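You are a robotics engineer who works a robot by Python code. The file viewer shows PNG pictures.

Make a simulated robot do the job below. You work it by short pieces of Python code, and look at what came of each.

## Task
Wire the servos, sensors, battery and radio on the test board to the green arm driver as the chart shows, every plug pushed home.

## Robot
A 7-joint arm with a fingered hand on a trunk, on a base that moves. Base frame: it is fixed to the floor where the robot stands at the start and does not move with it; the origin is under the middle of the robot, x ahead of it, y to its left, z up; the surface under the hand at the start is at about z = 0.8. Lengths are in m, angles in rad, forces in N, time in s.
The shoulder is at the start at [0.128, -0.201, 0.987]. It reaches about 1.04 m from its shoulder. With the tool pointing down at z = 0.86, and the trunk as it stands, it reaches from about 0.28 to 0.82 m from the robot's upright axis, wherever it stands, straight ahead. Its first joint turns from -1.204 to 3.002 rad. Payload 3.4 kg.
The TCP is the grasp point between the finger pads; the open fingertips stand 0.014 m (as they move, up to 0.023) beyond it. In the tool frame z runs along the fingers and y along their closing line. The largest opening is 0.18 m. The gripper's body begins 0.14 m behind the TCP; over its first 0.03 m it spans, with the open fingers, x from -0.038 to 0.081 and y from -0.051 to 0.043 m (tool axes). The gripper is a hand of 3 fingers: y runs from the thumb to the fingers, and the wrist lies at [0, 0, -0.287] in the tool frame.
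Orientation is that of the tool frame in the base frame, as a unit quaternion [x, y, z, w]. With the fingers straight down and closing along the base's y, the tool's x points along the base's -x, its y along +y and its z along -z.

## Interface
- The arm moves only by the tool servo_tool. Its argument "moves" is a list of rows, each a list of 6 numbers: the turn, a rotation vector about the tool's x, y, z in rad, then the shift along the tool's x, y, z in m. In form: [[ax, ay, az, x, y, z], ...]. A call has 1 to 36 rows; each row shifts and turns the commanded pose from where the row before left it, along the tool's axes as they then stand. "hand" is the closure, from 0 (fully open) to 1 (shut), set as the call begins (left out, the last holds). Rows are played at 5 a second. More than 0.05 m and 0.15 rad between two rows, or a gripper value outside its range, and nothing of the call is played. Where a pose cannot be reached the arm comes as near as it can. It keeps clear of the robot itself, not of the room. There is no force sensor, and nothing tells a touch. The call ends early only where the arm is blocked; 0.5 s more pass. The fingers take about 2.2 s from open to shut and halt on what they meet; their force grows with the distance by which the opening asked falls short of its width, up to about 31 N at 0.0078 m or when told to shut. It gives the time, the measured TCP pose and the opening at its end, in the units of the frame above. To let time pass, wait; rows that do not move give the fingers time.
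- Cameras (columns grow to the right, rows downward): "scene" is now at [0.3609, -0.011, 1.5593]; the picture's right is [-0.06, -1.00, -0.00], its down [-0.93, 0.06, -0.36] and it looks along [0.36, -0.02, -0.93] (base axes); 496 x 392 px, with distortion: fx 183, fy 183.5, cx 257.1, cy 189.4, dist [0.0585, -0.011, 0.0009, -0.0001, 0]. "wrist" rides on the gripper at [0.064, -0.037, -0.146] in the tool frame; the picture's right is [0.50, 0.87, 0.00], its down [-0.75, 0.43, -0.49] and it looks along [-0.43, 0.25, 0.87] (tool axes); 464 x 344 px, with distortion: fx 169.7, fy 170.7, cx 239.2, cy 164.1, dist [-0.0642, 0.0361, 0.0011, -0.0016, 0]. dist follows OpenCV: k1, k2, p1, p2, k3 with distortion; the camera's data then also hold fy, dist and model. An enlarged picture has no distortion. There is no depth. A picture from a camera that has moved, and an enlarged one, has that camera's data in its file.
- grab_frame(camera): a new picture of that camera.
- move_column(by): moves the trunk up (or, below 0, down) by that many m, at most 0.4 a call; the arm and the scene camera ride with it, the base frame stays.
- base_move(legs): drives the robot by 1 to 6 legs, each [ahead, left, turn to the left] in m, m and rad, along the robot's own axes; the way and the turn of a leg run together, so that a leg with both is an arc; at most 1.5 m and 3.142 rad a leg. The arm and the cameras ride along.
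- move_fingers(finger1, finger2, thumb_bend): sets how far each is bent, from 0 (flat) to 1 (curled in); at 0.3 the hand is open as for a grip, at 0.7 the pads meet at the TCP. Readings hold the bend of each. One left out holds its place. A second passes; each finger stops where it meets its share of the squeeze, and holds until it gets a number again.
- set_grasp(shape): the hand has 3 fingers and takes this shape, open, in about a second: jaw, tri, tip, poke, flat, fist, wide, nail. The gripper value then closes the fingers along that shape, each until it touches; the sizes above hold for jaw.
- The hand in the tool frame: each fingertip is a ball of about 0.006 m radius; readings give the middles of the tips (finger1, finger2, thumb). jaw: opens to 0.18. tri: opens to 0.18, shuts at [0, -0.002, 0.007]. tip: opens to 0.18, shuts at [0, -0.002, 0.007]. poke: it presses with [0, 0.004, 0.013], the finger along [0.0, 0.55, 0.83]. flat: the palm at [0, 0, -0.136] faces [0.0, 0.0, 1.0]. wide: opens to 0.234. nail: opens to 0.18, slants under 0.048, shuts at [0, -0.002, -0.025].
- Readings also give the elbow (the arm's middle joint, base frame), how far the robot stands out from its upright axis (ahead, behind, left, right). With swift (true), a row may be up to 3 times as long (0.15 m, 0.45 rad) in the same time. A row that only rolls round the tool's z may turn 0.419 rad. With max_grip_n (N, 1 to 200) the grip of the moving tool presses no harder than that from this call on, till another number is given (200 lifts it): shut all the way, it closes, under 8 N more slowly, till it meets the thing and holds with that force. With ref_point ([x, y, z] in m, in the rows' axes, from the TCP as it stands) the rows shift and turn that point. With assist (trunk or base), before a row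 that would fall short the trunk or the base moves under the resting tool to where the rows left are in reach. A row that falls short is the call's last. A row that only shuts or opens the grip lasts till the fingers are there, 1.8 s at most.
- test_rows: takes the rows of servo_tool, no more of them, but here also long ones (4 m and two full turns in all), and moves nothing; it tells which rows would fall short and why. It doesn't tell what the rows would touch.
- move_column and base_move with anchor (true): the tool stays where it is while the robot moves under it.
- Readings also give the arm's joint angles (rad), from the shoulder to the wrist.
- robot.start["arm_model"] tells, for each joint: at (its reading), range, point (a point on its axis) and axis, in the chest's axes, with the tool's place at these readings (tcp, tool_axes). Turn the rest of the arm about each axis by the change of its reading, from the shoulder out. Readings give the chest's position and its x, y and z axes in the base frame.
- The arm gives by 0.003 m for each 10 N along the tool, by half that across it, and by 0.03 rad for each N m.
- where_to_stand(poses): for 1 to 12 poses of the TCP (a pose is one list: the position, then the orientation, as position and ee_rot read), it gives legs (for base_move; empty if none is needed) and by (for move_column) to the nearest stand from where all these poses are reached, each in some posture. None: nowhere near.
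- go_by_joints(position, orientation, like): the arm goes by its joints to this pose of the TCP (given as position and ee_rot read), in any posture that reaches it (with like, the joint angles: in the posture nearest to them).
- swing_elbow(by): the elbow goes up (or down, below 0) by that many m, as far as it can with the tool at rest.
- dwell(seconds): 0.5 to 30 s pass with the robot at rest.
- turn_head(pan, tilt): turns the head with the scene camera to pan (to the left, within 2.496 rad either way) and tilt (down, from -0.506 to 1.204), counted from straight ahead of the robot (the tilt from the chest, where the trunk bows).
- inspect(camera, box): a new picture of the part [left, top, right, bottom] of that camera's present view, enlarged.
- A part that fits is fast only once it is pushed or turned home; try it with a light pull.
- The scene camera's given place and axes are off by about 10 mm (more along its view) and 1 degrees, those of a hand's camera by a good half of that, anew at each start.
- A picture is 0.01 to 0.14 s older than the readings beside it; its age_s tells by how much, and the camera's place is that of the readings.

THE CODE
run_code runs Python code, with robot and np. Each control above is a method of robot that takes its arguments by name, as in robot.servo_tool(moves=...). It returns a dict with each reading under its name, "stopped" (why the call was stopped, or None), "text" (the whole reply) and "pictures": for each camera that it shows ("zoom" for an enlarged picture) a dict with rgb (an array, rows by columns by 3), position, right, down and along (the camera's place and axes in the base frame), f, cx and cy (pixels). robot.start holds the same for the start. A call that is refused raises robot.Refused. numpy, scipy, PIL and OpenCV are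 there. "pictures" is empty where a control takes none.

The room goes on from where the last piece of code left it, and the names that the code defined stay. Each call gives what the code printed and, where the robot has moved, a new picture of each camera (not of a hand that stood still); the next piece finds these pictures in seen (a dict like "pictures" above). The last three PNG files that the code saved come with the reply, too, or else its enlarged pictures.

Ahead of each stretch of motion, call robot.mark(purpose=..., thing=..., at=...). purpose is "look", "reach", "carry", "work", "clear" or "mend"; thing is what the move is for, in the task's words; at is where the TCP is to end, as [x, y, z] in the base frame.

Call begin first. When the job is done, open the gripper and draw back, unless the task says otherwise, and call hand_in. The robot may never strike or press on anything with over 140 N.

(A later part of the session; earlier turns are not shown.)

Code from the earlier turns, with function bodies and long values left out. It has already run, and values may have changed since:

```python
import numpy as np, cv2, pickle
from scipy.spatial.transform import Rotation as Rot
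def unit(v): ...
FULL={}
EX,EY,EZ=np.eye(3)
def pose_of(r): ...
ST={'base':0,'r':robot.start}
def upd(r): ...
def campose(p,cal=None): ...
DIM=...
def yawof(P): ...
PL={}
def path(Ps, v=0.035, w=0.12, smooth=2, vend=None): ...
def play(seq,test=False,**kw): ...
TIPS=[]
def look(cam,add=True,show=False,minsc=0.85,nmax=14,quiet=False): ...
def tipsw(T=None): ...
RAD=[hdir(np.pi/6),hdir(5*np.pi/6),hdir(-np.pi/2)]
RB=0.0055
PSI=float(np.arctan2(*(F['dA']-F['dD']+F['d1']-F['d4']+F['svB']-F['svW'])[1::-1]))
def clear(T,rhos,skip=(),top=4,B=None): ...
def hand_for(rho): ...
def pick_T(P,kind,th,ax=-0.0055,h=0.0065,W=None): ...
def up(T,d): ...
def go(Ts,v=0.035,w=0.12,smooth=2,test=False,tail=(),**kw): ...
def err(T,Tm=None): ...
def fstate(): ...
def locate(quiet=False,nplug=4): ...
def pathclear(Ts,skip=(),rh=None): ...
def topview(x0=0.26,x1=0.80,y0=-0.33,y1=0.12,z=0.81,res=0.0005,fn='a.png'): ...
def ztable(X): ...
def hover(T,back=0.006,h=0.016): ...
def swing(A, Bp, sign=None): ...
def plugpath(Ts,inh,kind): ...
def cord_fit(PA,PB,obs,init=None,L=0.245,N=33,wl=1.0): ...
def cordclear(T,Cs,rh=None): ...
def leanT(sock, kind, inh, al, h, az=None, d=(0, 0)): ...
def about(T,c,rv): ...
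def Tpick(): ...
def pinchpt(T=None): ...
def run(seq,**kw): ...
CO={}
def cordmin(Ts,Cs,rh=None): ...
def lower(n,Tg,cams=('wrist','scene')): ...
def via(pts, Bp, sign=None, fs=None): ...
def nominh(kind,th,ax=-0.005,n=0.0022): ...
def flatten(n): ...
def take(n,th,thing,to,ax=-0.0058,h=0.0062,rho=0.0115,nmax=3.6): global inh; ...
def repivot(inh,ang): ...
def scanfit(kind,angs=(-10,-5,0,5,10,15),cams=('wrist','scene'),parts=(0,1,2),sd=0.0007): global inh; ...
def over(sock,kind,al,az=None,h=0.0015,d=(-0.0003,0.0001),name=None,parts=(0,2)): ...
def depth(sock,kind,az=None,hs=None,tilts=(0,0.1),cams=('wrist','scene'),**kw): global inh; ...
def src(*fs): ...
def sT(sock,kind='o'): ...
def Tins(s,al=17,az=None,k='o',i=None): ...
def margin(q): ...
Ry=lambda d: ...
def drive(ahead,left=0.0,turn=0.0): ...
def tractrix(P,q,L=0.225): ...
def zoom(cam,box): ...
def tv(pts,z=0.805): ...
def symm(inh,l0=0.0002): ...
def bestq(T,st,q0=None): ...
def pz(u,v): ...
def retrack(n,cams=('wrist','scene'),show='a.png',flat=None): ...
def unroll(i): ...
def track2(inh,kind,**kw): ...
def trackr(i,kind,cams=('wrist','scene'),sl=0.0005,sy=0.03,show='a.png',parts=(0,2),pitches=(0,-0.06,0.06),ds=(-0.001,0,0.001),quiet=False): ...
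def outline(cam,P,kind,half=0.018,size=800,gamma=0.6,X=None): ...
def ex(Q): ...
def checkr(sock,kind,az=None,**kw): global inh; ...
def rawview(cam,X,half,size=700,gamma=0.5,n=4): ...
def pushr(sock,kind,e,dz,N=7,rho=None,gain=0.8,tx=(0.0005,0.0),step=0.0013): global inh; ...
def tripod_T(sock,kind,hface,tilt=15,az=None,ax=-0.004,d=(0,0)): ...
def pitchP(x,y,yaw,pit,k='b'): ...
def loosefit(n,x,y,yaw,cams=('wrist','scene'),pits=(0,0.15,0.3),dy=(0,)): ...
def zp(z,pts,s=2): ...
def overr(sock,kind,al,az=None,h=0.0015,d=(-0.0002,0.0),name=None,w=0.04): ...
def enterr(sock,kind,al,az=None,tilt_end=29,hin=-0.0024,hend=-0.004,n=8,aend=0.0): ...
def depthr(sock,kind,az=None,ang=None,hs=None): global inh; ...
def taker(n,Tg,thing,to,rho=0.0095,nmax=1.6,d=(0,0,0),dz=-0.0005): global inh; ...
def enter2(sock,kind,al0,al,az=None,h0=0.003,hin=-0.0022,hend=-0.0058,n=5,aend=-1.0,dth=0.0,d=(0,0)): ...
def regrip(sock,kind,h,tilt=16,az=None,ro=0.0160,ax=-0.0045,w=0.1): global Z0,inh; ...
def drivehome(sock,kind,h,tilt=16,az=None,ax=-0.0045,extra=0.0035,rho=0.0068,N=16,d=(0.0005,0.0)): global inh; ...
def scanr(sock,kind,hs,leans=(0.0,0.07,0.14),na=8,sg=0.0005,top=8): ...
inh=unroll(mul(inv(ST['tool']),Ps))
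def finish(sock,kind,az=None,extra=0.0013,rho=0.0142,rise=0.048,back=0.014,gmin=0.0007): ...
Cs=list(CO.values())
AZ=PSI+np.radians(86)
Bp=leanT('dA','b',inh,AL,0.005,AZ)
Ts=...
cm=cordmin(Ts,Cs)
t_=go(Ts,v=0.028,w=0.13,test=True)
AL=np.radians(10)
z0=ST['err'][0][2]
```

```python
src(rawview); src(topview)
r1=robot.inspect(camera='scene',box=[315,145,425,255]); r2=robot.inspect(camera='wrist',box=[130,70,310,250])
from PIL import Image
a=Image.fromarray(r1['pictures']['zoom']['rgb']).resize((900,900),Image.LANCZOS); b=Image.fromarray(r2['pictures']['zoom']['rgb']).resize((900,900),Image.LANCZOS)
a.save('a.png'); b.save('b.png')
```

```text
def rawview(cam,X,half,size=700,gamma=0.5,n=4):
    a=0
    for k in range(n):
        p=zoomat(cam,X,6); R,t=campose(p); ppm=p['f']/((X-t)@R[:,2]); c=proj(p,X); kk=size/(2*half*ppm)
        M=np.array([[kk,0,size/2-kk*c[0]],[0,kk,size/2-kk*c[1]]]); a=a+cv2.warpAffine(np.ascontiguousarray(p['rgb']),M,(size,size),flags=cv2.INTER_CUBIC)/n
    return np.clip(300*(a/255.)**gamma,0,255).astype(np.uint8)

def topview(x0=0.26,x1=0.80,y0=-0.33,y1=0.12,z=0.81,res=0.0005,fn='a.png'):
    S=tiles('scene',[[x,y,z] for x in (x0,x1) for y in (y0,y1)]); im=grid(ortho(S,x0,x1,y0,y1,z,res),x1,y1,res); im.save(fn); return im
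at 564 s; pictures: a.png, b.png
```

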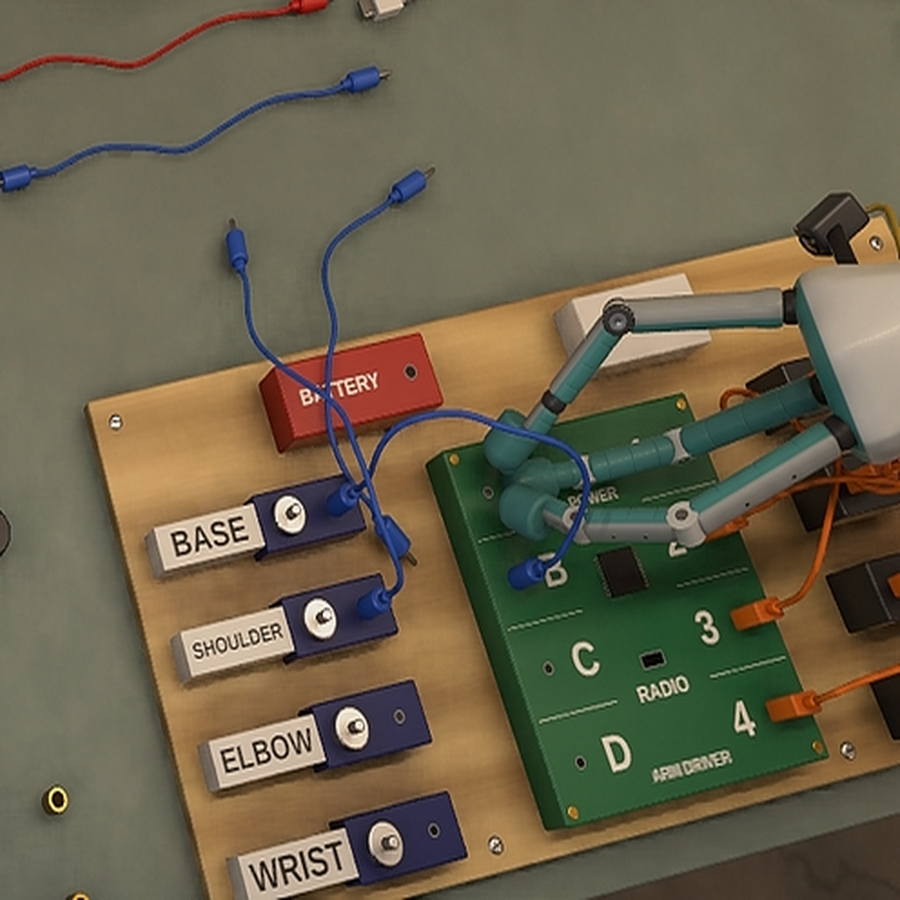

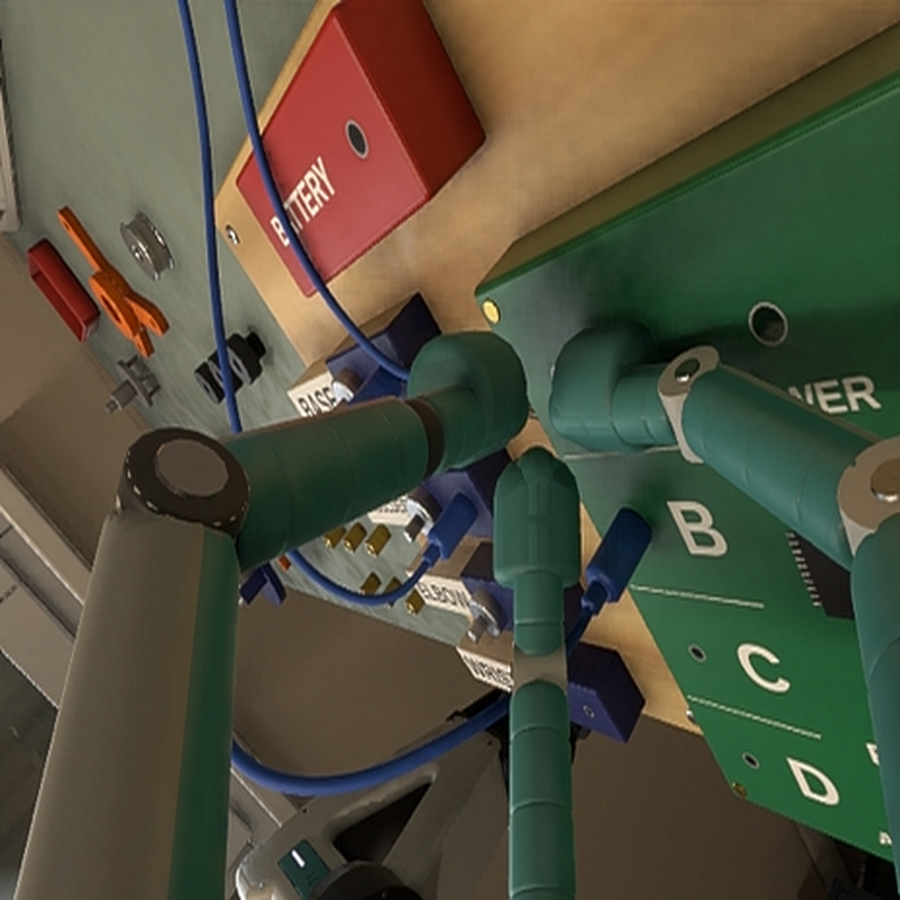

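```python
import inspect as _i
names=[n for n,v in globals().items() if callable(v) and getattr(v,'__module__',None) in (None,'__main__','lib',globals().get('__name__')) and not n.startswith('_')]
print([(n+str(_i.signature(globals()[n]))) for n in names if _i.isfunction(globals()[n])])
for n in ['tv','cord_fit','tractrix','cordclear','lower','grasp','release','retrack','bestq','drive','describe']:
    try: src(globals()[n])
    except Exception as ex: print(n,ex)
print({k:(v[0].round(3),round(yawof(v),2)) for k,v in PL.items()}); print(DIM)
topview(0.26,0.82,-0.15,0.40,z=0.81,res=0.0005)
```

```text
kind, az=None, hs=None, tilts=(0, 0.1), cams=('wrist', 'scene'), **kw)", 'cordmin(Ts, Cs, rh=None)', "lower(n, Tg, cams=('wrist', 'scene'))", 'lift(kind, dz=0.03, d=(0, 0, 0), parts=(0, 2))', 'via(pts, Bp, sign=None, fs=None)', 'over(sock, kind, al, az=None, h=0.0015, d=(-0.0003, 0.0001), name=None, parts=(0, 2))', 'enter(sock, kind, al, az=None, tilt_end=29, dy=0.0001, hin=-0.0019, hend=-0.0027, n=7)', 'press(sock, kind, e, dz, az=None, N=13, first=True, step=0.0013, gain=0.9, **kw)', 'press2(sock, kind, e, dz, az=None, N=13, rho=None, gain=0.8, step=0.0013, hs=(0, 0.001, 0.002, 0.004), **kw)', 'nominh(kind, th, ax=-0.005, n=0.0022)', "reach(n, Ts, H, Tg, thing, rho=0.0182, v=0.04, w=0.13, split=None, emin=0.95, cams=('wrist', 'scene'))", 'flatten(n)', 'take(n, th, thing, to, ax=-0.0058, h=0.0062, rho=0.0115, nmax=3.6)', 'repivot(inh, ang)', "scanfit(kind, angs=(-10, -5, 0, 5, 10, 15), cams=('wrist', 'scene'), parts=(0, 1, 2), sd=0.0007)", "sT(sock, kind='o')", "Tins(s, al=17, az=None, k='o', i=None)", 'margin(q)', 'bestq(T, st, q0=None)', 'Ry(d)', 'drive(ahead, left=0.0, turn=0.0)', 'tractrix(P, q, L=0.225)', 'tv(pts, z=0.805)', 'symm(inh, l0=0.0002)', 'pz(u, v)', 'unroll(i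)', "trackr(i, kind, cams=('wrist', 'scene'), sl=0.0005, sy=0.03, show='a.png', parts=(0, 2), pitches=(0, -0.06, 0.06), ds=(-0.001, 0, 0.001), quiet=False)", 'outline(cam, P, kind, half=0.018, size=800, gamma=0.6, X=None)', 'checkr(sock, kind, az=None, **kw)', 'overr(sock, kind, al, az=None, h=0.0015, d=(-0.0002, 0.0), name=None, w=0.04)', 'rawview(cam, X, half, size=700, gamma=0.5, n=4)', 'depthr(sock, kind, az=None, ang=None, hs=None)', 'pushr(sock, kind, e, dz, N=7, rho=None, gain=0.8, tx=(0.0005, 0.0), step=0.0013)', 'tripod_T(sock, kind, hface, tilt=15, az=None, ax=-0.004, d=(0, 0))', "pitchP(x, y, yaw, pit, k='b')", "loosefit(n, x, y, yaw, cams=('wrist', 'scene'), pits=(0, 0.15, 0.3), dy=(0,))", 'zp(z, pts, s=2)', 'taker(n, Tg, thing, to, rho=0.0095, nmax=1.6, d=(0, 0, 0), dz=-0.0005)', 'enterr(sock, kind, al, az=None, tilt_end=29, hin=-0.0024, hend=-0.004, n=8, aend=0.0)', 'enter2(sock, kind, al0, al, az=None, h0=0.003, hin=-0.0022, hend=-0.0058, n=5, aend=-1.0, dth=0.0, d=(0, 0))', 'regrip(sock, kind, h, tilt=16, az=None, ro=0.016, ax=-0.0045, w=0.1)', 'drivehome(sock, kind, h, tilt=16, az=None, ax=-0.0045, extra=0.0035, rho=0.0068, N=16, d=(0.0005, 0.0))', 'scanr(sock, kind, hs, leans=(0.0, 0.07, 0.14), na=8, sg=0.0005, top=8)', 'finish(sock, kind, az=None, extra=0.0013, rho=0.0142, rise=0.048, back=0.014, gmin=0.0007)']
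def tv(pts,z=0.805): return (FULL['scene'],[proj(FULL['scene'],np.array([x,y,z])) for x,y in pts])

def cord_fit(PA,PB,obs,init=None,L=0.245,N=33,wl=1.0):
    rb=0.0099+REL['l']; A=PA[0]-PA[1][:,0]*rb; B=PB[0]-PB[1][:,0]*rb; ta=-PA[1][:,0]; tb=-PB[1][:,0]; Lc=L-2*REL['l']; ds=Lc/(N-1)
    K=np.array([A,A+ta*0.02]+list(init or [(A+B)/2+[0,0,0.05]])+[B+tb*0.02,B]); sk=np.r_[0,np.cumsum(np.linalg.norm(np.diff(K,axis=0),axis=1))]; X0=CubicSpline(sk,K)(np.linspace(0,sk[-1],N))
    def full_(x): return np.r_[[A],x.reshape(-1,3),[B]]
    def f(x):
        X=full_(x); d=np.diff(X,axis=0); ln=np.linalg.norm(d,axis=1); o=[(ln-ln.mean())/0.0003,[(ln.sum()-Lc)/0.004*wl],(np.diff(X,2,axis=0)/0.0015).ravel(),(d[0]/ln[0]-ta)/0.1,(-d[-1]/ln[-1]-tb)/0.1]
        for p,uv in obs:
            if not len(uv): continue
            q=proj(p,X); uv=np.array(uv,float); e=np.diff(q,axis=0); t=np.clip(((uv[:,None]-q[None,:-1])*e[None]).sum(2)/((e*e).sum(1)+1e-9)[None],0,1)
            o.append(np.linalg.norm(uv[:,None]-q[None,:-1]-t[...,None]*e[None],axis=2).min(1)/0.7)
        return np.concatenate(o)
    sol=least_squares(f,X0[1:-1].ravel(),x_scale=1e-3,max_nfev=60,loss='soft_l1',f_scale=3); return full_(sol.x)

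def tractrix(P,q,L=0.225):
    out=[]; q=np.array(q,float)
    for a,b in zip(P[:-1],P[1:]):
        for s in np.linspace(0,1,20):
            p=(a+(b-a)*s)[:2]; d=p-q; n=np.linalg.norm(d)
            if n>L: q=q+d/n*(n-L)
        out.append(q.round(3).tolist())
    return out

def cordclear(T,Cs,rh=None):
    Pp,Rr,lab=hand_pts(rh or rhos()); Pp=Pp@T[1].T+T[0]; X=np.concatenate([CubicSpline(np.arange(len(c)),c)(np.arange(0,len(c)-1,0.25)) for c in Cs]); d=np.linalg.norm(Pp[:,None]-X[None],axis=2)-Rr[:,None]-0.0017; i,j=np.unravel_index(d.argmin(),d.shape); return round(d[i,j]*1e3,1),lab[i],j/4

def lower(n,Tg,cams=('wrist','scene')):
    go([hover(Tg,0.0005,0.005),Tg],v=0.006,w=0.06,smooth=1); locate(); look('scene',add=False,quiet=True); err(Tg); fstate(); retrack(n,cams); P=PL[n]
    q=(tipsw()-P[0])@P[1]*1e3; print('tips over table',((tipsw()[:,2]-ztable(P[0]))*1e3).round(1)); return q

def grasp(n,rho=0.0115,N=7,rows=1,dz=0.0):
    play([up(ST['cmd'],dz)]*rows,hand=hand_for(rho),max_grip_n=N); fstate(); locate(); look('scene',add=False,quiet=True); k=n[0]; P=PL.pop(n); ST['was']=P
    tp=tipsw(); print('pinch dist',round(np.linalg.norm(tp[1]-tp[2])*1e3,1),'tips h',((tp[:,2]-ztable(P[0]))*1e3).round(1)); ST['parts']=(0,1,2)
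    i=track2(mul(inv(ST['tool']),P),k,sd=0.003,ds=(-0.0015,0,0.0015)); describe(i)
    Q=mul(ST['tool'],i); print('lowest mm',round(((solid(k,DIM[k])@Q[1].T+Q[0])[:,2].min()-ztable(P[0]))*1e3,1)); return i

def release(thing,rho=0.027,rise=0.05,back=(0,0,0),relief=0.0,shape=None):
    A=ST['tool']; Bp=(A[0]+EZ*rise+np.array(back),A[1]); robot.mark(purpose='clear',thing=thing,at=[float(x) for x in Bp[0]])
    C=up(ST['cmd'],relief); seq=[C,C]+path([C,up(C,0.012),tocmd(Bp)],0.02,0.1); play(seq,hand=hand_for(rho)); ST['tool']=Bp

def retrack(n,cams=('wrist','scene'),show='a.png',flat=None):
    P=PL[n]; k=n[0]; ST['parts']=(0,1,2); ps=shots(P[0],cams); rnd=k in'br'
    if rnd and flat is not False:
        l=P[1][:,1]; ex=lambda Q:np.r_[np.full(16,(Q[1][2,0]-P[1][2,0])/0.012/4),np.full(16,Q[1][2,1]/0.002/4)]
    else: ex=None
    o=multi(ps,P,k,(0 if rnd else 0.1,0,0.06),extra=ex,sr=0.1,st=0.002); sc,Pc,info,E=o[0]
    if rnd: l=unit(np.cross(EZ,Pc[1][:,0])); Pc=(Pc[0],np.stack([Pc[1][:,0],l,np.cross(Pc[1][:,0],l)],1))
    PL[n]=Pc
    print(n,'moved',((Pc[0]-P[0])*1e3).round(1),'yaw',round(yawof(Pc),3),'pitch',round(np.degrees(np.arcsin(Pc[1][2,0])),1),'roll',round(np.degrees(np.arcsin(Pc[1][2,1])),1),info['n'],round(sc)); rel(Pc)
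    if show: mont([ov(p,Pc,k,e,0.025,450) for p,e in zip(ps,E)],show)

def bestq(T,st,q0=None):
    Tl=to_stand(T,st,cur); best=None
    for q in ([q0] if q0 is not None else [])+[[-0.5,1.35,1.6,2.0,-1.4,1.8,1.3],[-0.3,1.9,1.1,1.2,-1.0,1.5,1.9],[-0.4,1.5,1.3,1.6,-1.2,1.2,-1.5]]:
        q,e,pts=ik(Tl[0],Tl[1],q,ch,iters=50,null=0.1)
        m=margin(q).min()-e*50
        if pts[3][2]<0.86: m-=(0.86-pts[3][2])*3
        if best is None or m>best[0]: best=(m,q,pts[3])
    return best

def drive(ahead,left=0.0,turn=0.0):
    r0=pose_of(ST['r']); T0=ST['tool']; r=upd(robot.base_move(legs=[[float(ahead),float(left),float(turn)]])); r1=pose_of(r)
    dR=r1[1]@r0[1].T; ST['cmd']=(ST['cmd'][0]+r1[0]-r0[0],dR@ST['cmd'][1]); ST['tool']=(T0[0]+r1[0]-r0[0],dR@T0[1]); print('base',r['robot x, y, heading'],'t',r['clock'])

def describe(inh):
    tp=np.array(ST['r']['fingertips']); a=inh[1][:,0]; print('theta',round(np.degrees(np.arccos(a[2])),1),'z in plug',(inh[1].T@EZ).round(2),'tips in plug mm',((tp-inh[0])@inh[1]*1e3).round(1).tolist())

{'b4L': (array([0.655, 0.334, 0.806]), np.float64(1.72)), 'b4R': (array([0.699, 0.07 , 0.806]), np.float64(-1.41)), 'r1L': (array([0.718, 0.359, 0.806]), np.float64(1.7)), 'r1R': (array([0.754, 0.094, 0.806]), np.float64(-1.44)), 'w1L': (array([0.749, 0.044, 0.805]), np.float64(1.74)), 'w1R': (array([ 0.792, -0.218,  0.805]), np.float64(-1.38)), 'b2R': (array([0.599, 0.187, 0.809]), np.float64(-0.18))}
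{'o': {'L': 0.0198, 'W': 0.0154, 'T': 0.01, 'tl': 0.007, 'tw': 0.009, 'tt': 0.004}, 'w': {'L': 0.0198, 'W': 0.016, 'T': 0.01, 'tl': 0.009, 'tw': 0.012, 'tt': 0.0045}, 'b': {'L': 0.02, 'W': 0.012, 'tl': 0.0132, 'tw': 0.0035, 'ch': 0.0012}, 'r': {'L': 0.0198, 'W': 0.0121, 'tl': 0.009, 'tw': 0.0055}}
at 564 s; pictures: a.png
```

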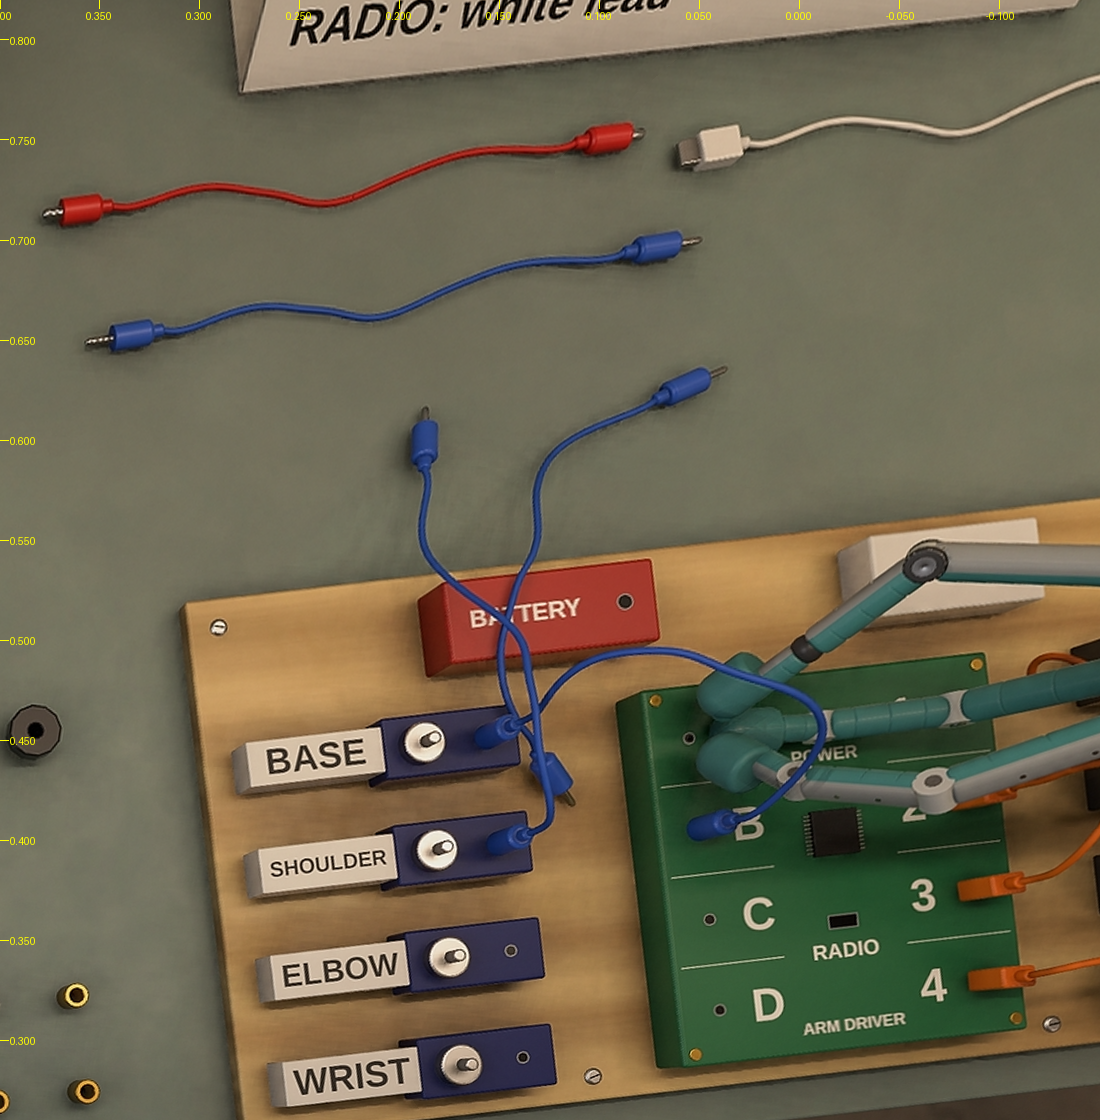

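```python
P=loosefit('b3R',0.627,0.056,-1.12,pits=(0,0.1,0.2,0.3))
for k,c in CO.items(): print(k,c[::4].round(3).tolist())
print(ST['r']['joints'] if 'joints' in ST['r'] else [k for k in ST['r']]); print(ST['tool'])
```

```text
b3R [0.6286 0.0556 0.806 ] yaw -1.155 pitch -0.3 [0, 172] [132, 132, 132, 126]
o2 [[0.46, -0.055, 0.86], [0.465, -0.048, 0.888], [0.457, -0.062, 0.908], [0.435, -0.082, 0.911], [0.414, -0.103, 0.915], [0.423, -0.124, 0.932], [0.427, -0.15, 0.925], [0.428, -0.156, 0.897], [0.431, -0.155, 0.868]]
o1 [[0.482, -0.149, 0.868], [0.498, -0.14, 0.888], [0.504, -0.114, 0.898], [0.485, -0.093, 0.906], [0.459, -0.082, 0.913], [0.431, -0.07, 0.914], [0.405, -0.061, 0.906], [0.382, -0.062, 0.887], [0.372, -0.065, 0.86]]
o4 [[0.379, -0.161, 0.868], [0.391, -0.163, 0.893], [0.402, -0.182, 0.904], [0.378, -0.187, 0.895], [0.357, -0.169, 0.887], [0.344, -0.143, 0.884], [0.337, -0.115, 0.884], [0.332, -0.087, 0.881], [0.328, -0.07, 0.86]]
b1 [[0.446, 0.169, 0.858], [0.451, 0.167, 0.887], [0.46, 0.158, 0.912], [0.456, 0.137, 0.932], [0.444, 0.112, 0.939], [0.431, 0.087, 0.935], [0.416, 0.072, 0.915], [0.405, 0.069, 0.889], [0.401, 0.067, 0.86]]
b2 [[0.394, 0.163, 0.858], [0.408, 0.17, 0.883], [0.435, 0.178, 0.891], [0.464, 0.179, 0.886], [0.491, 0.189, 0.876], [0.516, 0.202, 0.864], [0.543, 0.206, 0.853], [0.563, 0.198, 0.832], [0.584, 0.19, 0.813]]
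o3 [[0.416, -0.06, 0.86], [0.417, -0.065, 0.889], [0.416, -0.08, 0.913], [0.406, -0.101, 0.931], [0.39, -0.124, 0.939], [0.369, -0.143, 0.934], [0.349, -0.156, 0.919], [0.333, -0.164, 0.896], [0.327, -0.167, 0.868]]
['stopped', 'text', 'clock', 'position', 'ee_rot', 'finger_gap', 'shape', 'bend', 'fingertips', 'joint angles', 'elbow', "joints allow a turn about the tool's z of", 'trunk travel left (down, up)', 'robot x, y, heading', 'stands out', 'chest position', 'chest axes', 'head pan, tilt', 'pictures']
(array([0.4457, 0.0613, 0.8567]), array([[ 0.5236, -0.8511, -0.0372],
       [-0.6095, -0.4048,  0.6816],
       [-0.5952, -0.3342, -0.7308]]))
at 564 s; pictures: a.png
```

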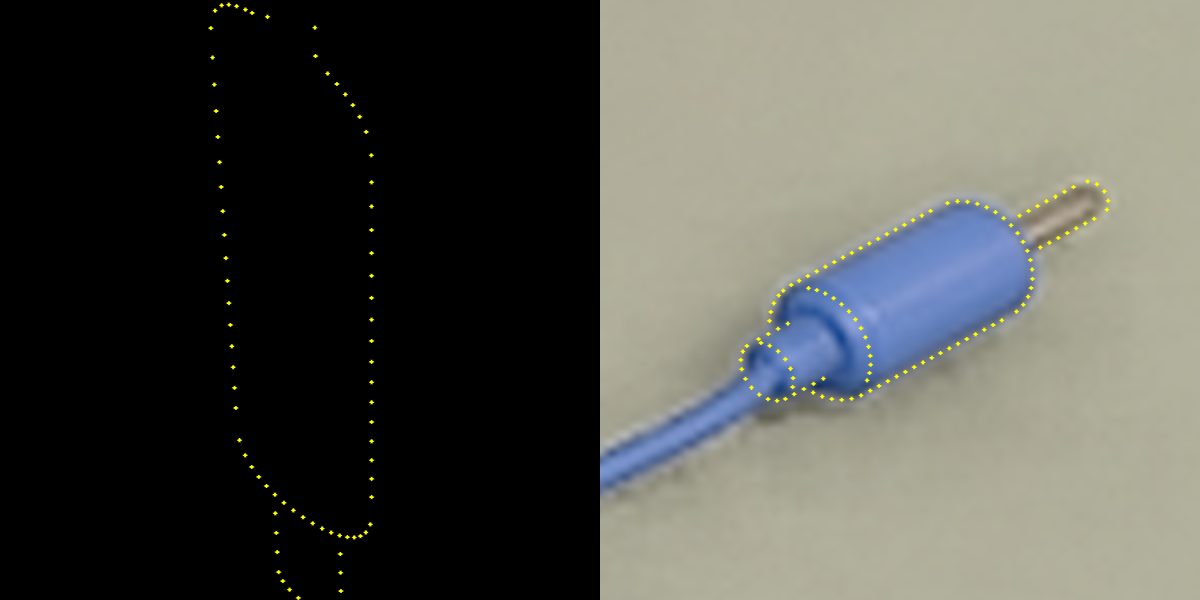

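```python
for k,(b,t,g,s) in enumerate(TIPS[-75:]):
    t=np.array(t); print(k-75,[round(float(t[i]@RAD[i])*1e3,1) for i in range(3)],'lat',[round(float(t[i]@np.cross(EZ,RAD[i]))*1e3,1) for i in range(3)],'z',(t[:,2]*1e3).round(1),'pinch',round(np.linalg.norm(t[1]-t[2])*1e3,1))
print(RB)
```

```text
-75 [19.0, 19.8, 19.3] lat [0.7, 0.8, -0.2] z [7.3 6.8 6.8] pinch 33.3
-74 [19.0, 19.8, 19.3] lat [0.7, 0.8, -0.2] z [7.3 6.8 6.8] pinch 33.3
-73 [6.5, 13.3, 13.2] lat [0.2, -3.6, -0.6] z [3.4 6.7 5.6] pinch 24.7
-72 [7.4, 14.1, 14.0] lat [-0.2, -0.4, -0.3] z [4.5 6.7 6.7] pinch 24.4
-71 [7.4, 14.1, 13.8] lat [-0.2, -0.4, -0.3] z [4.5 6.7 7.8] pinch 24.2
-70 [7.4, 14.8, 14.0] lat [-0.2, 0.4, 0.4] z [4.5 6.7 7.1] pinch 25.0
-69 [7.4, 14.8, 14.0] lat [-0.2, 0.4, 0.4] z [4.5 6.7 7.1] pinch 25.0
-68 [0.3, 14.1, 13.2] lat [-0.1, -0.5, 0.4] z [3.  6.2 6.3] pinch 24.1
-67 [0.0, 14.1, 13.2] lat [0.1, -0.5, 0.4] z [2.1 6.2 6.3] pinch 24.1
-66 [0.0, 14.1, 13.2] lat [0.1, -0.5, 0.4] z [2.1 6.2 6.3] pinch 24.1
-65 [2.9, 15.1, 13.5] lat [0.2, -1.2, 0.9] z [3.6 7.5 7.3] pinch 25.8
-64 [20.2, 19.9, 20.2] lat [-0.8, -1.0, 0.7] z [7.  7.7 6.9] pinch 35.6
-63 [18.2, 18.4, 19.7] lat [0.6, 0.3, -1.1] z [7.2 6.7 7.1] pinch 32.4
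-62 [18.2, 18.4, 19.7] lat [0.6, 0.3, -1.1] z [7.2 6.7 7.1] pinch 32.4
-61 [18.2, 18.4, 17.8] lat [0.6, 0.3, -0.3] z [7.2 6.7 7.4] pinch 31.1
-60 [6.3, 13.2, 12.9] lat [0.3, -2.2, -0.6] z [4.4 6.1 5.8] pinch 23.5
-59 [7.6, 15.4, 14.2] lat [0.2, -0.9, -0.1] z [4.9 6.9 7.6] pinch 26.1
-58 [7.6, 15.4, 13.3] lat [0.2, -0.9, -0.1] z [4.9 6.9 5.7] pinch 25.3
-57 [7.6, 15.4, 13.3] lat [0.2, -0.9, -0.1] z [4.9 6.9 5.7] pinch 25.3
-56 [9.1, 15.2, 14.0] lat [-0.7, 0.3, 0.4] z [4.8 7.  7. ] pinch 25.3
-55 [-0.4, 13.8, 11.9] lat [0.8, -1.1, 1.0] z [2.4 7.1 5.7] pinch 23.4
-54 [-1.8, 13.5, 11.9] lat [-0.7, 0.5, 1.0] z [1.2 6.9 5.7] pinch 22.4
-53 [-1.8, 13.5, 11.9] lat [-0.7, 0.5, 1.0] z [1.2 6.9 5.7] pinch 22.4
-52 [6.2, 14.2, 12.5] lat [0.5, -1.2, 0.6] z [5.5 6.6 7.5] pinch 24.0
-51 [19.4, 19.6, 22.2] lat [-0.1, -0.1, 0.1] z [6.8 7.3 6.9] pinch 36.3
-50 [16.2, 16.6, 17.1] lat [0.2, 0.8, -0.0] z [6.9 7.3 6.8] pinch 28.8
-49 [16.2, 16.6, 17.1] lat [0.2, 0.8, -0.0] z [6.9 7.3 6.8] pinch 28.8
-48 [16.2, 16.2, 17.1] lat [0.2, 0.5, -0.0] z [6.9 7.3 6.8] pinch 28.6
-47 [9.6, 11.3, 11.6] lat [-0.4, -0.6, -0.2] z [5.8 5.8 7.2] pinch 20.1
-46 [8.8, 10.2, 11.6] lat [-0.3, 0.8, -0.2] z [5.7 6.5 7.2] pinch 18.4
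-45 [8.2, 10.2, 11.6] lat [-1.5, 0.8, -0.2] z [6.8 6.5 7.2] pinch 18.4
-44 [8.2, 10.2, 11.6] lat [-1.5, 0.8, -0.2] z [6.8 6.5 7.2] pinch 18.4
-43 [6.8, 11.4, 11.0] lat [-0.2, -0.5, 0.1] z [4.8 6.  7.5] pinch 19.7
-42 [6.8, 6.8, 9.5] lat [-0.2, -0.7, -0.6] z [4.8 5.7 6.3] pinch 14.4
-41 [17.7, 17.4, 17.8] lat [0.4, -1.0, 0.5] z [7.5 6.6 7.8] pinch 31.3
-40 [11.1, 10.8, 10.1] lat [0.6, -0.8, 0.2] z [6.2 7.  8.2] pinch 18.7
-39 [7.7, 11.5, 8.6] lat [0.3, -0.1, 0.1] z [5.6 6.  7. ] pinch 17.6
-38 [6.9, 12.1, 8.6] lat [1.0, 0.5, 0.1] z [5.2 6.  7. ] pinch 17.9
-37 [6.9, 12.1, 8.6] lat [1.0, 0.5, 0.1] z [5.2 6.  7. ] pinch 17.9
-36 [11.0, 11.6, 9.6] lat [0.9, -1.6, -0.1] z [7.7 6.9 7.3] pinch 19.1
-35 [15.3, 15.2, 14.5] lat [0.1, 1.1, 0.6] z [7.2 6.4 6.8] pinch 25.5
-34 [17.6, 17.7, 17.5] lat [-0.2, 0.7, 0.6] z [6.8 6.4 7. ] pinch 30.4
-33 [17.6, 15.6, 17.5] lat [-0.2, 0.4, 0.6] z [6.8 7.  7. ] pinch 28.8
-32 [11.4, 11.2, 12.6] lat [-0.3, -1.0, 0.6] z [6.3 5.8 5.6] pinch 21.5
-31 [10.2, 9.6, 12.6] lat [0.3, -0.4, 0.6] z [6.5 6.5 5.6] pinch 19.7
-30 [9.6, 10.3, 13.0] lat [-1.7, 0.1, 0.6] z [7. 7. 7.] pinch 20.5
-29 [9.6, 10.3, 13.0] lat [-1.7, 0.1, 0.6] z [7. 7. 7.] pinch 20.5
-28 [7.9, 10.3, 12.8] lat [-0.9, 0.1, -1.1] z [5.4 7.  7. ] pinch 19.6
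-27 [6.1, 9.4, 11.3] lat [-1.4, -0.8, -0.5] z [4.1 6.3 5. ] pinch 18.2
-26 [6.1, 9.4, 13.2] lat [-1.4, -0.8, 0.1] z [4.1 6.3 5.9] pinch 20.2
-25 [6.1, 9.4, 10.9] lat [-1.4, -0.8, 0.7] z [4.1 6.3 4.9] pinch 18.4
-24 [9.3, 10.6, 12.1] lat [-1.8, 0.2, -0.3] z [5.7 7.  7.4] pinch 19.4
-23 [14.5, 15.3, 15.8] lat [-0.7, 0.7, 0.6] z [6.9 7.  7.2] pinch 26.9
-22 [17.0, 17.1, 16.4] lat [-0.6, 1.1, 0.4] z [6.3 7.  7.8] pinch 28.7
-21 [17.0, 17.1, 16.4] lat [-0.6, 1.1, 0.4] z [6.3 7.  7.8] pinch 28.7
-20 [17.0, 16.3, 15.6] lat [-0.6, 0.3, 0.4] z [6.3 6.4 7. ] pinch 27.7
-19 [10.5, 12.3, 12.2] lat [1.1, -0.9, 0.5] z [6.7 6.8 7.5] pinch 21.9
-18 [5.3, 11.8, 10.6] lat [0.3, 0.1, -0.2] z [4.8 6.8 5.6] pinch 19.3
-17 [6.8, 10.6, 12.3] lat [-0.1, -0.9, 0.8] z [5.2 7.3 6.9] pinch 20.7
-16 [5.6, 12.1, 10.5] lat [0.9, 0.5, -0.7] z [4.4 6.7 6. ] pinch 19.0
-15 [4.0, 11.7, 10.5] lat [0.3, -0.6, -0.7] z [4.  7.1 6. ] pinch 19.2
-14 [15.6, 16.4, 16.4] lat [0.4, -0.1, -0.4] z [7.7 7.4 6.8] pinch 28.3
-13 [10.3, 12.2, 11.3] lat [0.4, -0.1, -0.2] z [7.9 7.9 8.2] pinch 20.3
-12 [6.8, 10.1, 10.2] lat [0.1, -0.1, 0.7] z [5.4 6.2 6.5] pinch 18.0
-11 [7.2, 10.1, 10.2] lat [-0.3, -0.1, 0.7] z [4.9 6.2 6.5] pinch 18.0
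-10 [7.2, 10.1, 10.2] lat [-0.3, -0.1, 0.7] z [4.9 6.2 6.5] pinch 18.0
-9 [10.8, 11.0, 10.9] lat [-1.3, -1.6, 0.5] z [7.  6.9 6.6] pinch 20.0
-8 [15.0, 14.8, 14.8] lat [-0.4, -0.1, -0.4] z [7.  6.5 8.1] pinch 25.6
-7 [16.3, 16.1, 15.9] lat [0.2, 0.4, -0.2] z [6.8 7.  7.6] pinch 27.4
-6 [16.3, 14.7, 15.3] lat [0.2, -0.1, -0.1] z [6.8 6.5 7.2] pinch 26.1
-5 [8.1, 10.6, 10.8] lat [-0.6, -0.5, -0.1] z [4.8 5.7 7.3] pinch 18.8
-4 [7.9, 10.6, 10.8] lat [0.4, -0.5, -0.1] z [5.4 5.7 7.3] pinch 18.8
-3 [7.9, 10.6, 11.1] lat [0.4, -0.5, -0.4] z [5.4 5.7 5.5] pinch 18.8
-2 [7.9, 10.6, 11.1] lat [0.4, -0.5, -0.4] z [5.4 5.7 5.5] pinch 18.8
-1 [10.0, 10.2, 9.2] lat [-0.2, 1.0, -0.3] z [6.9 6.9 6.4] pinch 16.1
0.0055
at 564 s; pictures: none, as the robot has not moved
```

```python
PLb3L=pitchP(0.432,0.125,-2.40,0.3); PLb3L=(PLb3L[0]+[0,0,0.01],PLb3L[1])
pts=[(0.448,0.140),(0.47,0.148),(0.50,0.149),(0.52,0.145),(0.545,0.133),(0.565,0.131),(0.585,0.129),(0.60,0.118),(0.612,0.09)]
CO['b3']=cord_fit(PLb3L,PL['b3R'],[tv(pts,0.81)],init=[[0.48,0.16,0.84],[0.52,0.155,0.842],[0.58,0.13,0.805]]); print(CO['b3'][::4].round(3).tolist())
TH=np.radians(53); Tg=pick_T(PL['b3R'],'b',TH,ax=-0.0045,h=0.0056); H=hover(Tg); A=ST['tool']
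f,an,ro=swing(A,H); print(np.degrees([an,ro]))
Ts=[(A[0]+[0.012,-0.022,0.014],A[1]),(np.array([0.50,0.025,0.895]),f(0.12)),(np.array([0.575,0.03,0.895]),f(0.6)),(H[0]+[-0.008,0.0,0.03],f(0.97)),H]
Cs=list(CO.values()); print(pathclear(Ts,rh=[0.016]*3),cordmin(Ts,Cs,[0.016]*3),go(Ts,test=True),clear(Tg,[0.016]*3),cordclear(Tg,Cs,[0.016]*3))
print([cordclear(T,Cs,[0.016]*3) for T in [A]+Ts]); print(ST['r']['joint angles'])
```

```text
[[0.443, 0.135, 0.823], [0.464, 0.155, 0.827], [0.492, 0.161, 0.831], [0.52, 0.154, 0.833], [0.547, 0.145, 0.831], [0.574, 0.137, 0.823], [0.597, 0.121, 0.814], [0.611, 0.097, 0.808], [0.622, 0.07, 0.806]]
[ 78.5054 -27.4507]
(((-6.5, 'cab_d1', 'f1.30'), 2), 29) (-11.6, 'f1.30', 2) every row is in reach [(-1.0, 'table', 'f2.0'), (2.1, 'b3R', 'f2.0'), (16.4, 'battery', 'f2.30'), (31.4, 'board', 'f2.21')] (np.float64(10.5), 'f2.1', np.float64(223.75))
[(np.float64(4.4), 'f1.40', np.float64(7.25)), (np.float64(-10.7), 'f1.29', np.float64(3.0)), (np.float64(25.5), 'f1.30', np.float64(44.25)), (np.float64(73.7), 'f2.30', np.float64(114.75)), (np.float64(38.1), 'th.0', np.float64(223.75)), (np.float64(13.6), 'f2.0', np.float64(223.75))]
[-0.721, 1.724, 1.105, 1.002, -0.82, 1.922, -0.85]
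at 564 s; pictures: scene, wrist
```

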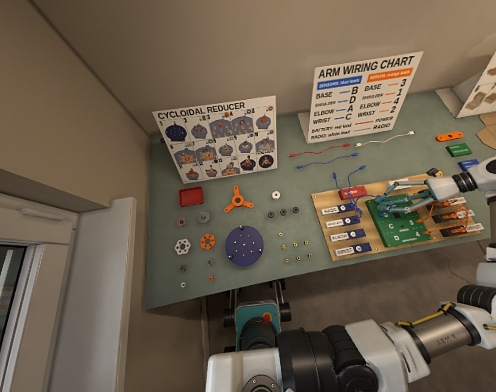

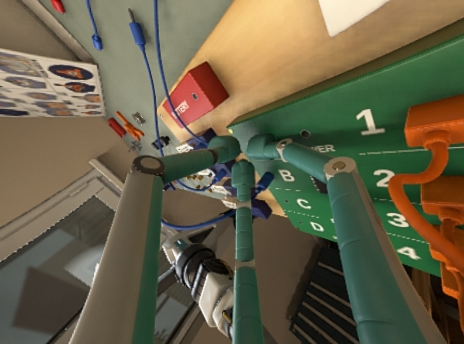

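```python
Ts=[(A[0]+[0.016,0.003,0.012],A[1]),(np.array([0.505,0.055,0.892]),f(0.10)),(np.array([0.575,0.04,0.895]),f(0.6)),(H[0]+[-0.008,0.0,0.03],f(0.97)),H]
print(pathclear(Ts,rh=[0.016]*3),cordmin(Ts,Cs,[0.016]*3),go(Ts,test=True))
print([(clear(T,[0.016]*3,top=1)[0],cordclear(T,Cs,[0.016]*3)[:2]) for T in path([A]+Ts,0.03,0.13)])
```

```text
(((-0.4, 'driver', 'f1.47'), 0), 28) (1.6, 'f1.35', 1) every row is in reach
[((4.8, 'driver', 'f1.47'), (np.float64(1.6), 'f1.35')), ((17.7, 'driver', 'f1.47'), (np.float64(9.4), 'f1.30')), ((37.2, 'driver', 'f1.47'), (np.float64(29.7), 'f1.30')), ((51.3, 'battery', 'f2.0'), (np.float64(48.8), 'f2.22')), ((53.2, 'battery', 'f2.0'), (np.float64(53.7), 'f2.29')), ((55.2, 'battery', 'f2.0'), (np.float64(56.3), 'f2.30')), ((57.9, 'battery', 'f2.0'), (np.float64(59.8), 'f2.30')), ((60.8, 'battery', 'f2.47'), (np.float64(63.9), 'f2.30')), ((60.0, 'battery', 'f2.47'), (np.float64(67.0), 'f2.30')), ((56.9, 'battery', 'f2.47'), (np.float64(69.4), 'th.0')), ((52.1, 'b3R', 'th.0'), (np.float64(57.4), 'th.0')), ((42.3, 'b3R', 'th.0'), (np.float64(46.6), 'th.0')), ((27.4, 'b3R', 'th.0'), (np.float64(31.9), 'th.0')), ((14.0, 'b3R', 'th.0'), (np.float64(20.2), 'th.0')), ((6.0, 'b3R', 'f2.0'), (np.float64(13.6), 'f2.0'))]
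at 564 s; pictures: scene, wrist
```

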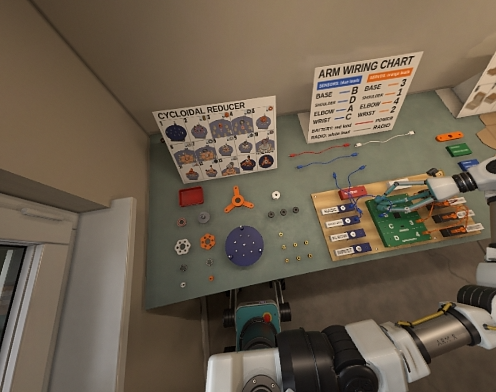

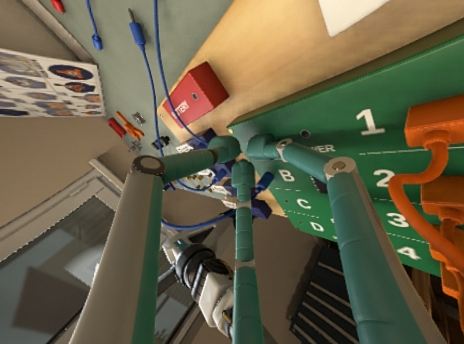

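```python
robot.mark(purpose='mend',thing='free plug of the dropped blue ELBOW lead',at=[float(x) for x in Tg[0]])
seq=path([ST['tool']]+Ts,0.035,0.13); run(seq[:3]); run(seq[3:],hand=hand_for(0.0165),max_grip_n=7)
locate(); look('scene',add=False,quiet=True); err(H); fstate(); retrack('b3R')
```

```text
rows 3 t 566.2 read-cmd mm [-7.7  2.6 -3.6] mrad [-8.  4. -6.] gap 0.0089 bend [0.68, 0.68, 0.68] elbow z 1.051
rows 12 t 569.5 read-cmd mm [-7.7 -1.1 -3.9] mrad [-1.  3. -5.] gap 0.0229 bend [0.65, 0.65, 0.65] elbow z 1.1165
locate 5 ['radT', 'b4R'] rms 0.76 sd [0.12 0.17 0.15] vis-read mm [ 1.3  1.  -0.9] mrad [ 1.  2. -0.]
tool-aim mm [ 0.62 -2.7  -0.8 ] mrad [ 2.  3. -1.]
t 569.5 bend [0.65, 0.65, 0.65] rho [17.2, 17.6, 17.1] lat [-0.0, 0.2, 0.4] z [6.3 7.  6.3]
b3R moved [-0.  -0.4 -0.6] yaw -1.168 pitch -1.8 roll -0.0 [118, 0] 90
tips in plug mm [[9.6, -0.2, 30.5], [-10.3, -15.6, 13.7], [-10.5, 14.5, 14.6]]
at 570 s; pictures: scene, wrist, a.png
```

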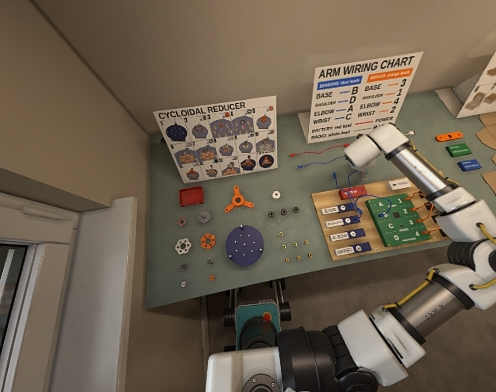

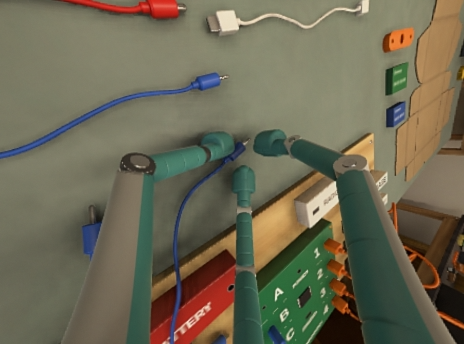

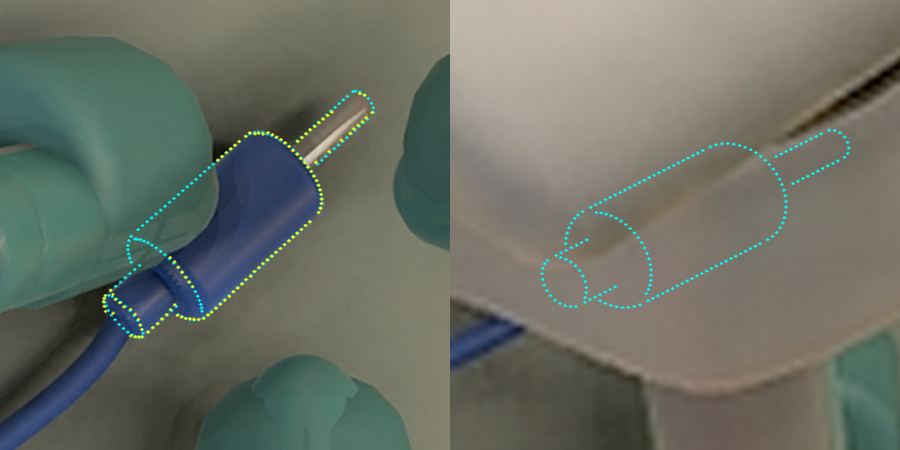

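```python
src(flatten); P=PL['b3R']; print(P[0],ztable(P[0]))
cam=campose(FULL['wrist'])[1]; v=P[0]-cam; c=cam+v*(ztable(P[0])+0.006-cam[2])/v[2]; PL['b3R']=pitchP(c[0],c[1],yawof(P),0.0); print(PL['b3R'][0])
Tg=pick_T(PL['b3R'],'b',TH,ax=-0.0045,h=0.0060); z0=ST['err'][0][2]; q=lower('b3R',Tg); print('give',(ST['err'][0][2]-z0)*1e3)
```

```text
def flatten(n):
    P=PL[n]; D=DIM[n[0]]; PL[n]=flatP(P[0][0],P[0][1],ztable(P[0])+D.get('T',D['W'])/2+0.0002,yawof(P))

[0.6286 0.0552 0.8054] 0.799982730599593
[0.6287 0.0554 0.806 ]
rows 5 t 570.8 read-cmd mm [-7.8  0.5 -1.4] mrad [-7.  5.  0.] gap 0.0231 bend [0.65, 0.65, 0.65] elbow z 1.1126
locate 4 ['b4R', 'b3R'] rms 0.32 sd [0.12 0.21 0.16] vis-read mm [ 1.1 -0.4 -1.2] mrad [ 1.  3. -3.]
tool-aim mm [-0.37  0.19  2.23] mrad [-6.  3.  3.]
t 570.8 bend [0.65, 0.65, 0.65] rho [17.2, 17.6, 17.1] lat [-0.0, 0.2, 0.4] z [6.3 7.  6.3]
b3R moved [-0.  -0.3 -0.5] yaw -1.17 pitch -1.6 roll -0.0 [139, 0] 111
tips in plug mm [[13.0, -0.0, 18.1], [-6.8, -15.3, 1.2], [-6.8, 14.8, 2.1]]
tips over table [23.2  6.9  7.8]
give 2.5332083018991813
at 571 s; pictures: scene, wrist, a.png
```

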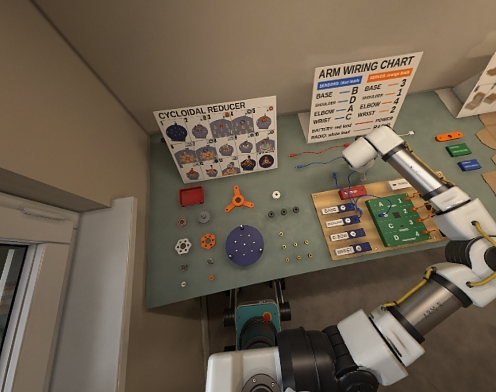

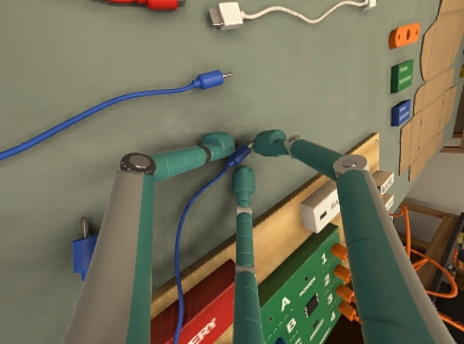

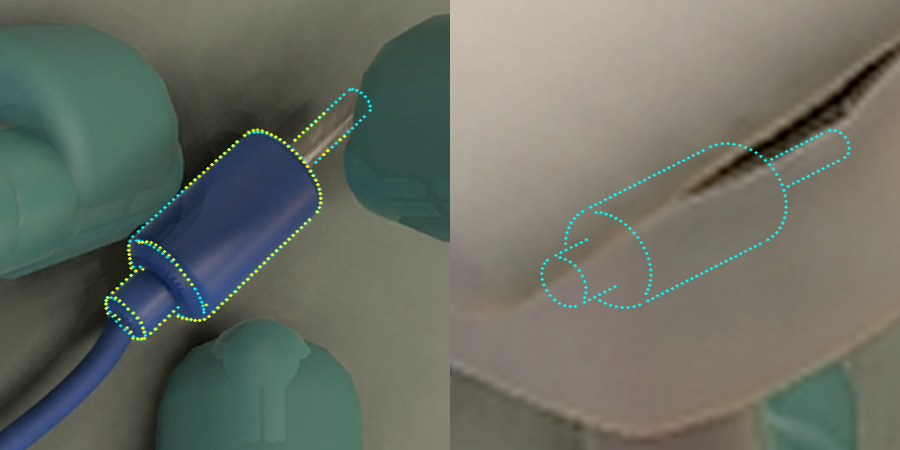

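```python
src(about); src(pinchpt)
P=PL['b3R']; C=ST['cmd']; pin=C[0]+C[1]@(np.array([0,0,0.007])-RAD[0]*0.0066); ax_=P[1][:,1]
C2=about(C,pin,ax_*np.radians(7)); print(np.degrees(np.arccos(C2[1][:,2]@unit(P[1][:,0]*[1,1,0]))))
C1=about(C,pin,ax_*np.radians(3.5))
play([C1,up(C2,-0.0001)]); ST['tool']=about(ST['tool'],pinchpt(ST['tool']),ax_*np.radians(7)); locate(); look('scene',add=False,quiet=True); fstate(); retrack('b3R')
print('tips over table',((tipsw()[:,2]-ztable(P[0]))*1e3).round(1))
```

```text
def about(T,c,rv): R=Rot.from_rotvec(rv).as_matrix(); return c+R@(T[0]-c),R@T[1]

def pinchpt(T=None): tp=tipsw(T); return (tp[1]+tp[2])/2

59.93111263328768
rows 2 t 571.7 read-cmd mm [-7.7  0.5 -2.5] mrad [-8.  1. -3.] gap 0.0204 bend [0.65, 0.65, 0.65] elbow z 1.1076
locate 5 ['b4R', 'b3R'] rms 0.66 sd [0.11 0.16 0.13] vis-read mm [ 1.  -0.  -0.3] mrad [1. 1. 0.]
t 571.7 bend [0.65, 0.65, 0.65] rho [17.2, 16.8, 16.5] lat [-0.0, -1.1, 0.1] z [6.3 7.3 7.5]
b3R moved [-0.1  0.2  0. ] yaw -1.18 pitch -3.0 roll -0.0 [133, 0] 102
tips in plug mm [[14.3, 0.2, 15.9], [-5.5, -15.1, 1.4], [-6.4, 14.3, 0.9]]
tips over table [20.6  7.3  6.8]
at 572 s; pictures: scene, wrist, a.png
```

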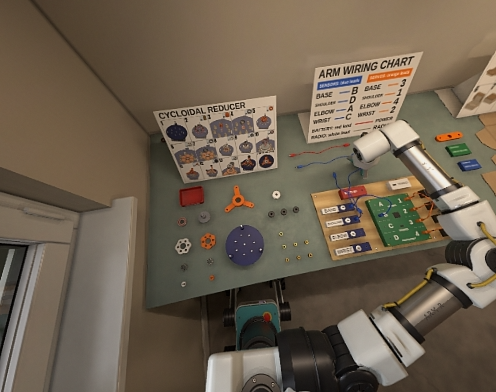

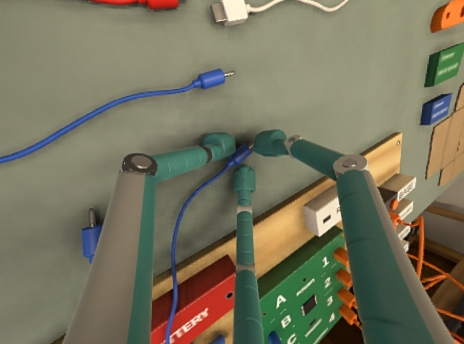

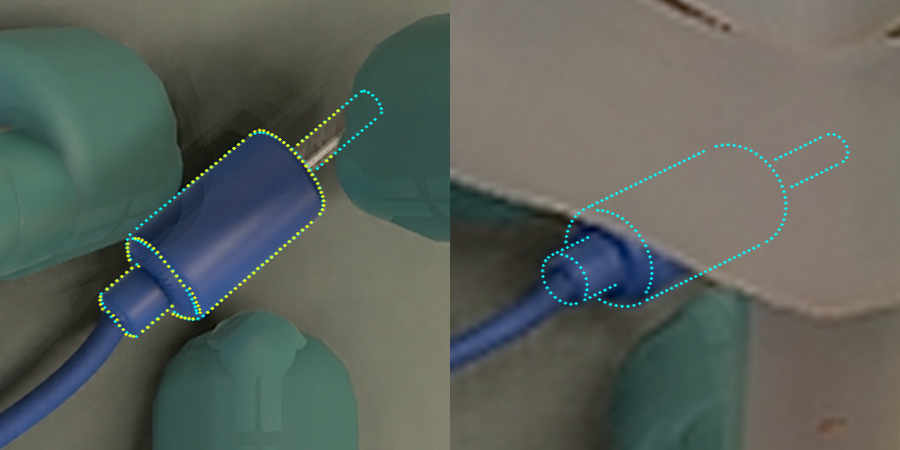

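```python
def bend(rho): return float(0.3+0.4*hand_for(rho))
def fingers(r1=None,r2=None,r3=None):
    kw={k:bend(r) for k,r in (('finger1',r1),('finger2',r2),('thumb_bend',r3)) if r is not None}
    r=upd(robot.move_fingers(**kw)); M=pose_of(r); ST['err']=(M[0]-ST['cmd'][0],Rot.from_matrix(M[1]@ST['cmd'][1].T).as_rotvec()); TIPS.append((r['bend'],r['fingertips'],r['finger_gap'],r['shape'])); print('read-cmd',(ST['err'][0]*1e3).round(1),r.get('stopped')); fstate(); return r
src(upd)
play([up(ST['cmd'],-0.0006)],max_grip_n=6)
r=fingers(0.0148,0.0098,0.0098); print(r['text'][:600])
locate(); look('scene',add=False,quiet=True); P=PL['b3R']; tp=tipsw(); print('pinch',np.linalg.norm(tp[1]-tp[2])*1e3,'tips h',(tp[:,2]-ztable(P[0]))*1e3); retrack('b3R')
```

```text
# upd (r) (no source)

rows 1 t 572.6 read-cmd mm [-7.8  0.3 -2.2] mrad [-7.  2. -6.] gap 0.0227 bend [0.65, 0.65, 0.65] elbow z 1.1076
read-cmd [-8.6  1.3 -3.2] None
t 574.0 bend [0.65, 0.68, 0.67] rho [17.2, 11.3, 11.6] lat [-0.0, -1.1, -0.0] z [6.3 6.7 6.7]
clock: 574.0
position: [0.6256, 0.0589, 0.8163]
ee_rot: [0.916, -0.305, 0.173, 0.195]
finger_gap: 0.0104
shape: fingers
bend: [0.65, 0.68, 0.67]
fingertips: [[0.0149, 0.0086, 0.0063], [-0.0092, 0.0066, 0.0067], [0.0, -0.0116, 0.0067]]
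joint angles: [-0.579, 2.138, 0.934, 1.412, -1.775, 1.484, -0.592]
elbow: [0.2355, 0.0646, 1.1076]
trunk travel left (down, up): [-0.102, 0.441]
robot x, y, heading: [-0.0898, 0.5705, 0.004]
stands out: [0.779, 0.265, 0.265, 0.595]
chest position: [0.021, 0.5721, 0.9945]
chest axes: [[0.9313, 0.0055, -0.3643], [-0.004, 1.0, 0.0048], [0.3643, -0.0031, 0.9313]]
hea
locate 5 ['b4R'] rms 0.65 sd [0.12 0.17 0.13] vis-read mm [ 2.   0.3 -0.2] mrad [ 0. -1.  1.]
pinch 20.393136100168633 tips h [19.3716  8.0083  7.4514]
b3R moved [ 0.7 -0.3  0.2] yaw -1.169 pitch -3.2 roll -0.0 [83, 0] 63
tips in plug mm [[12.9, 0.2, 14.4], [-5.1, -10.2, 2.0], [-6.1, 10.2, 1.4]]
at 574 s; pictures: scene, wrist, a.png
```

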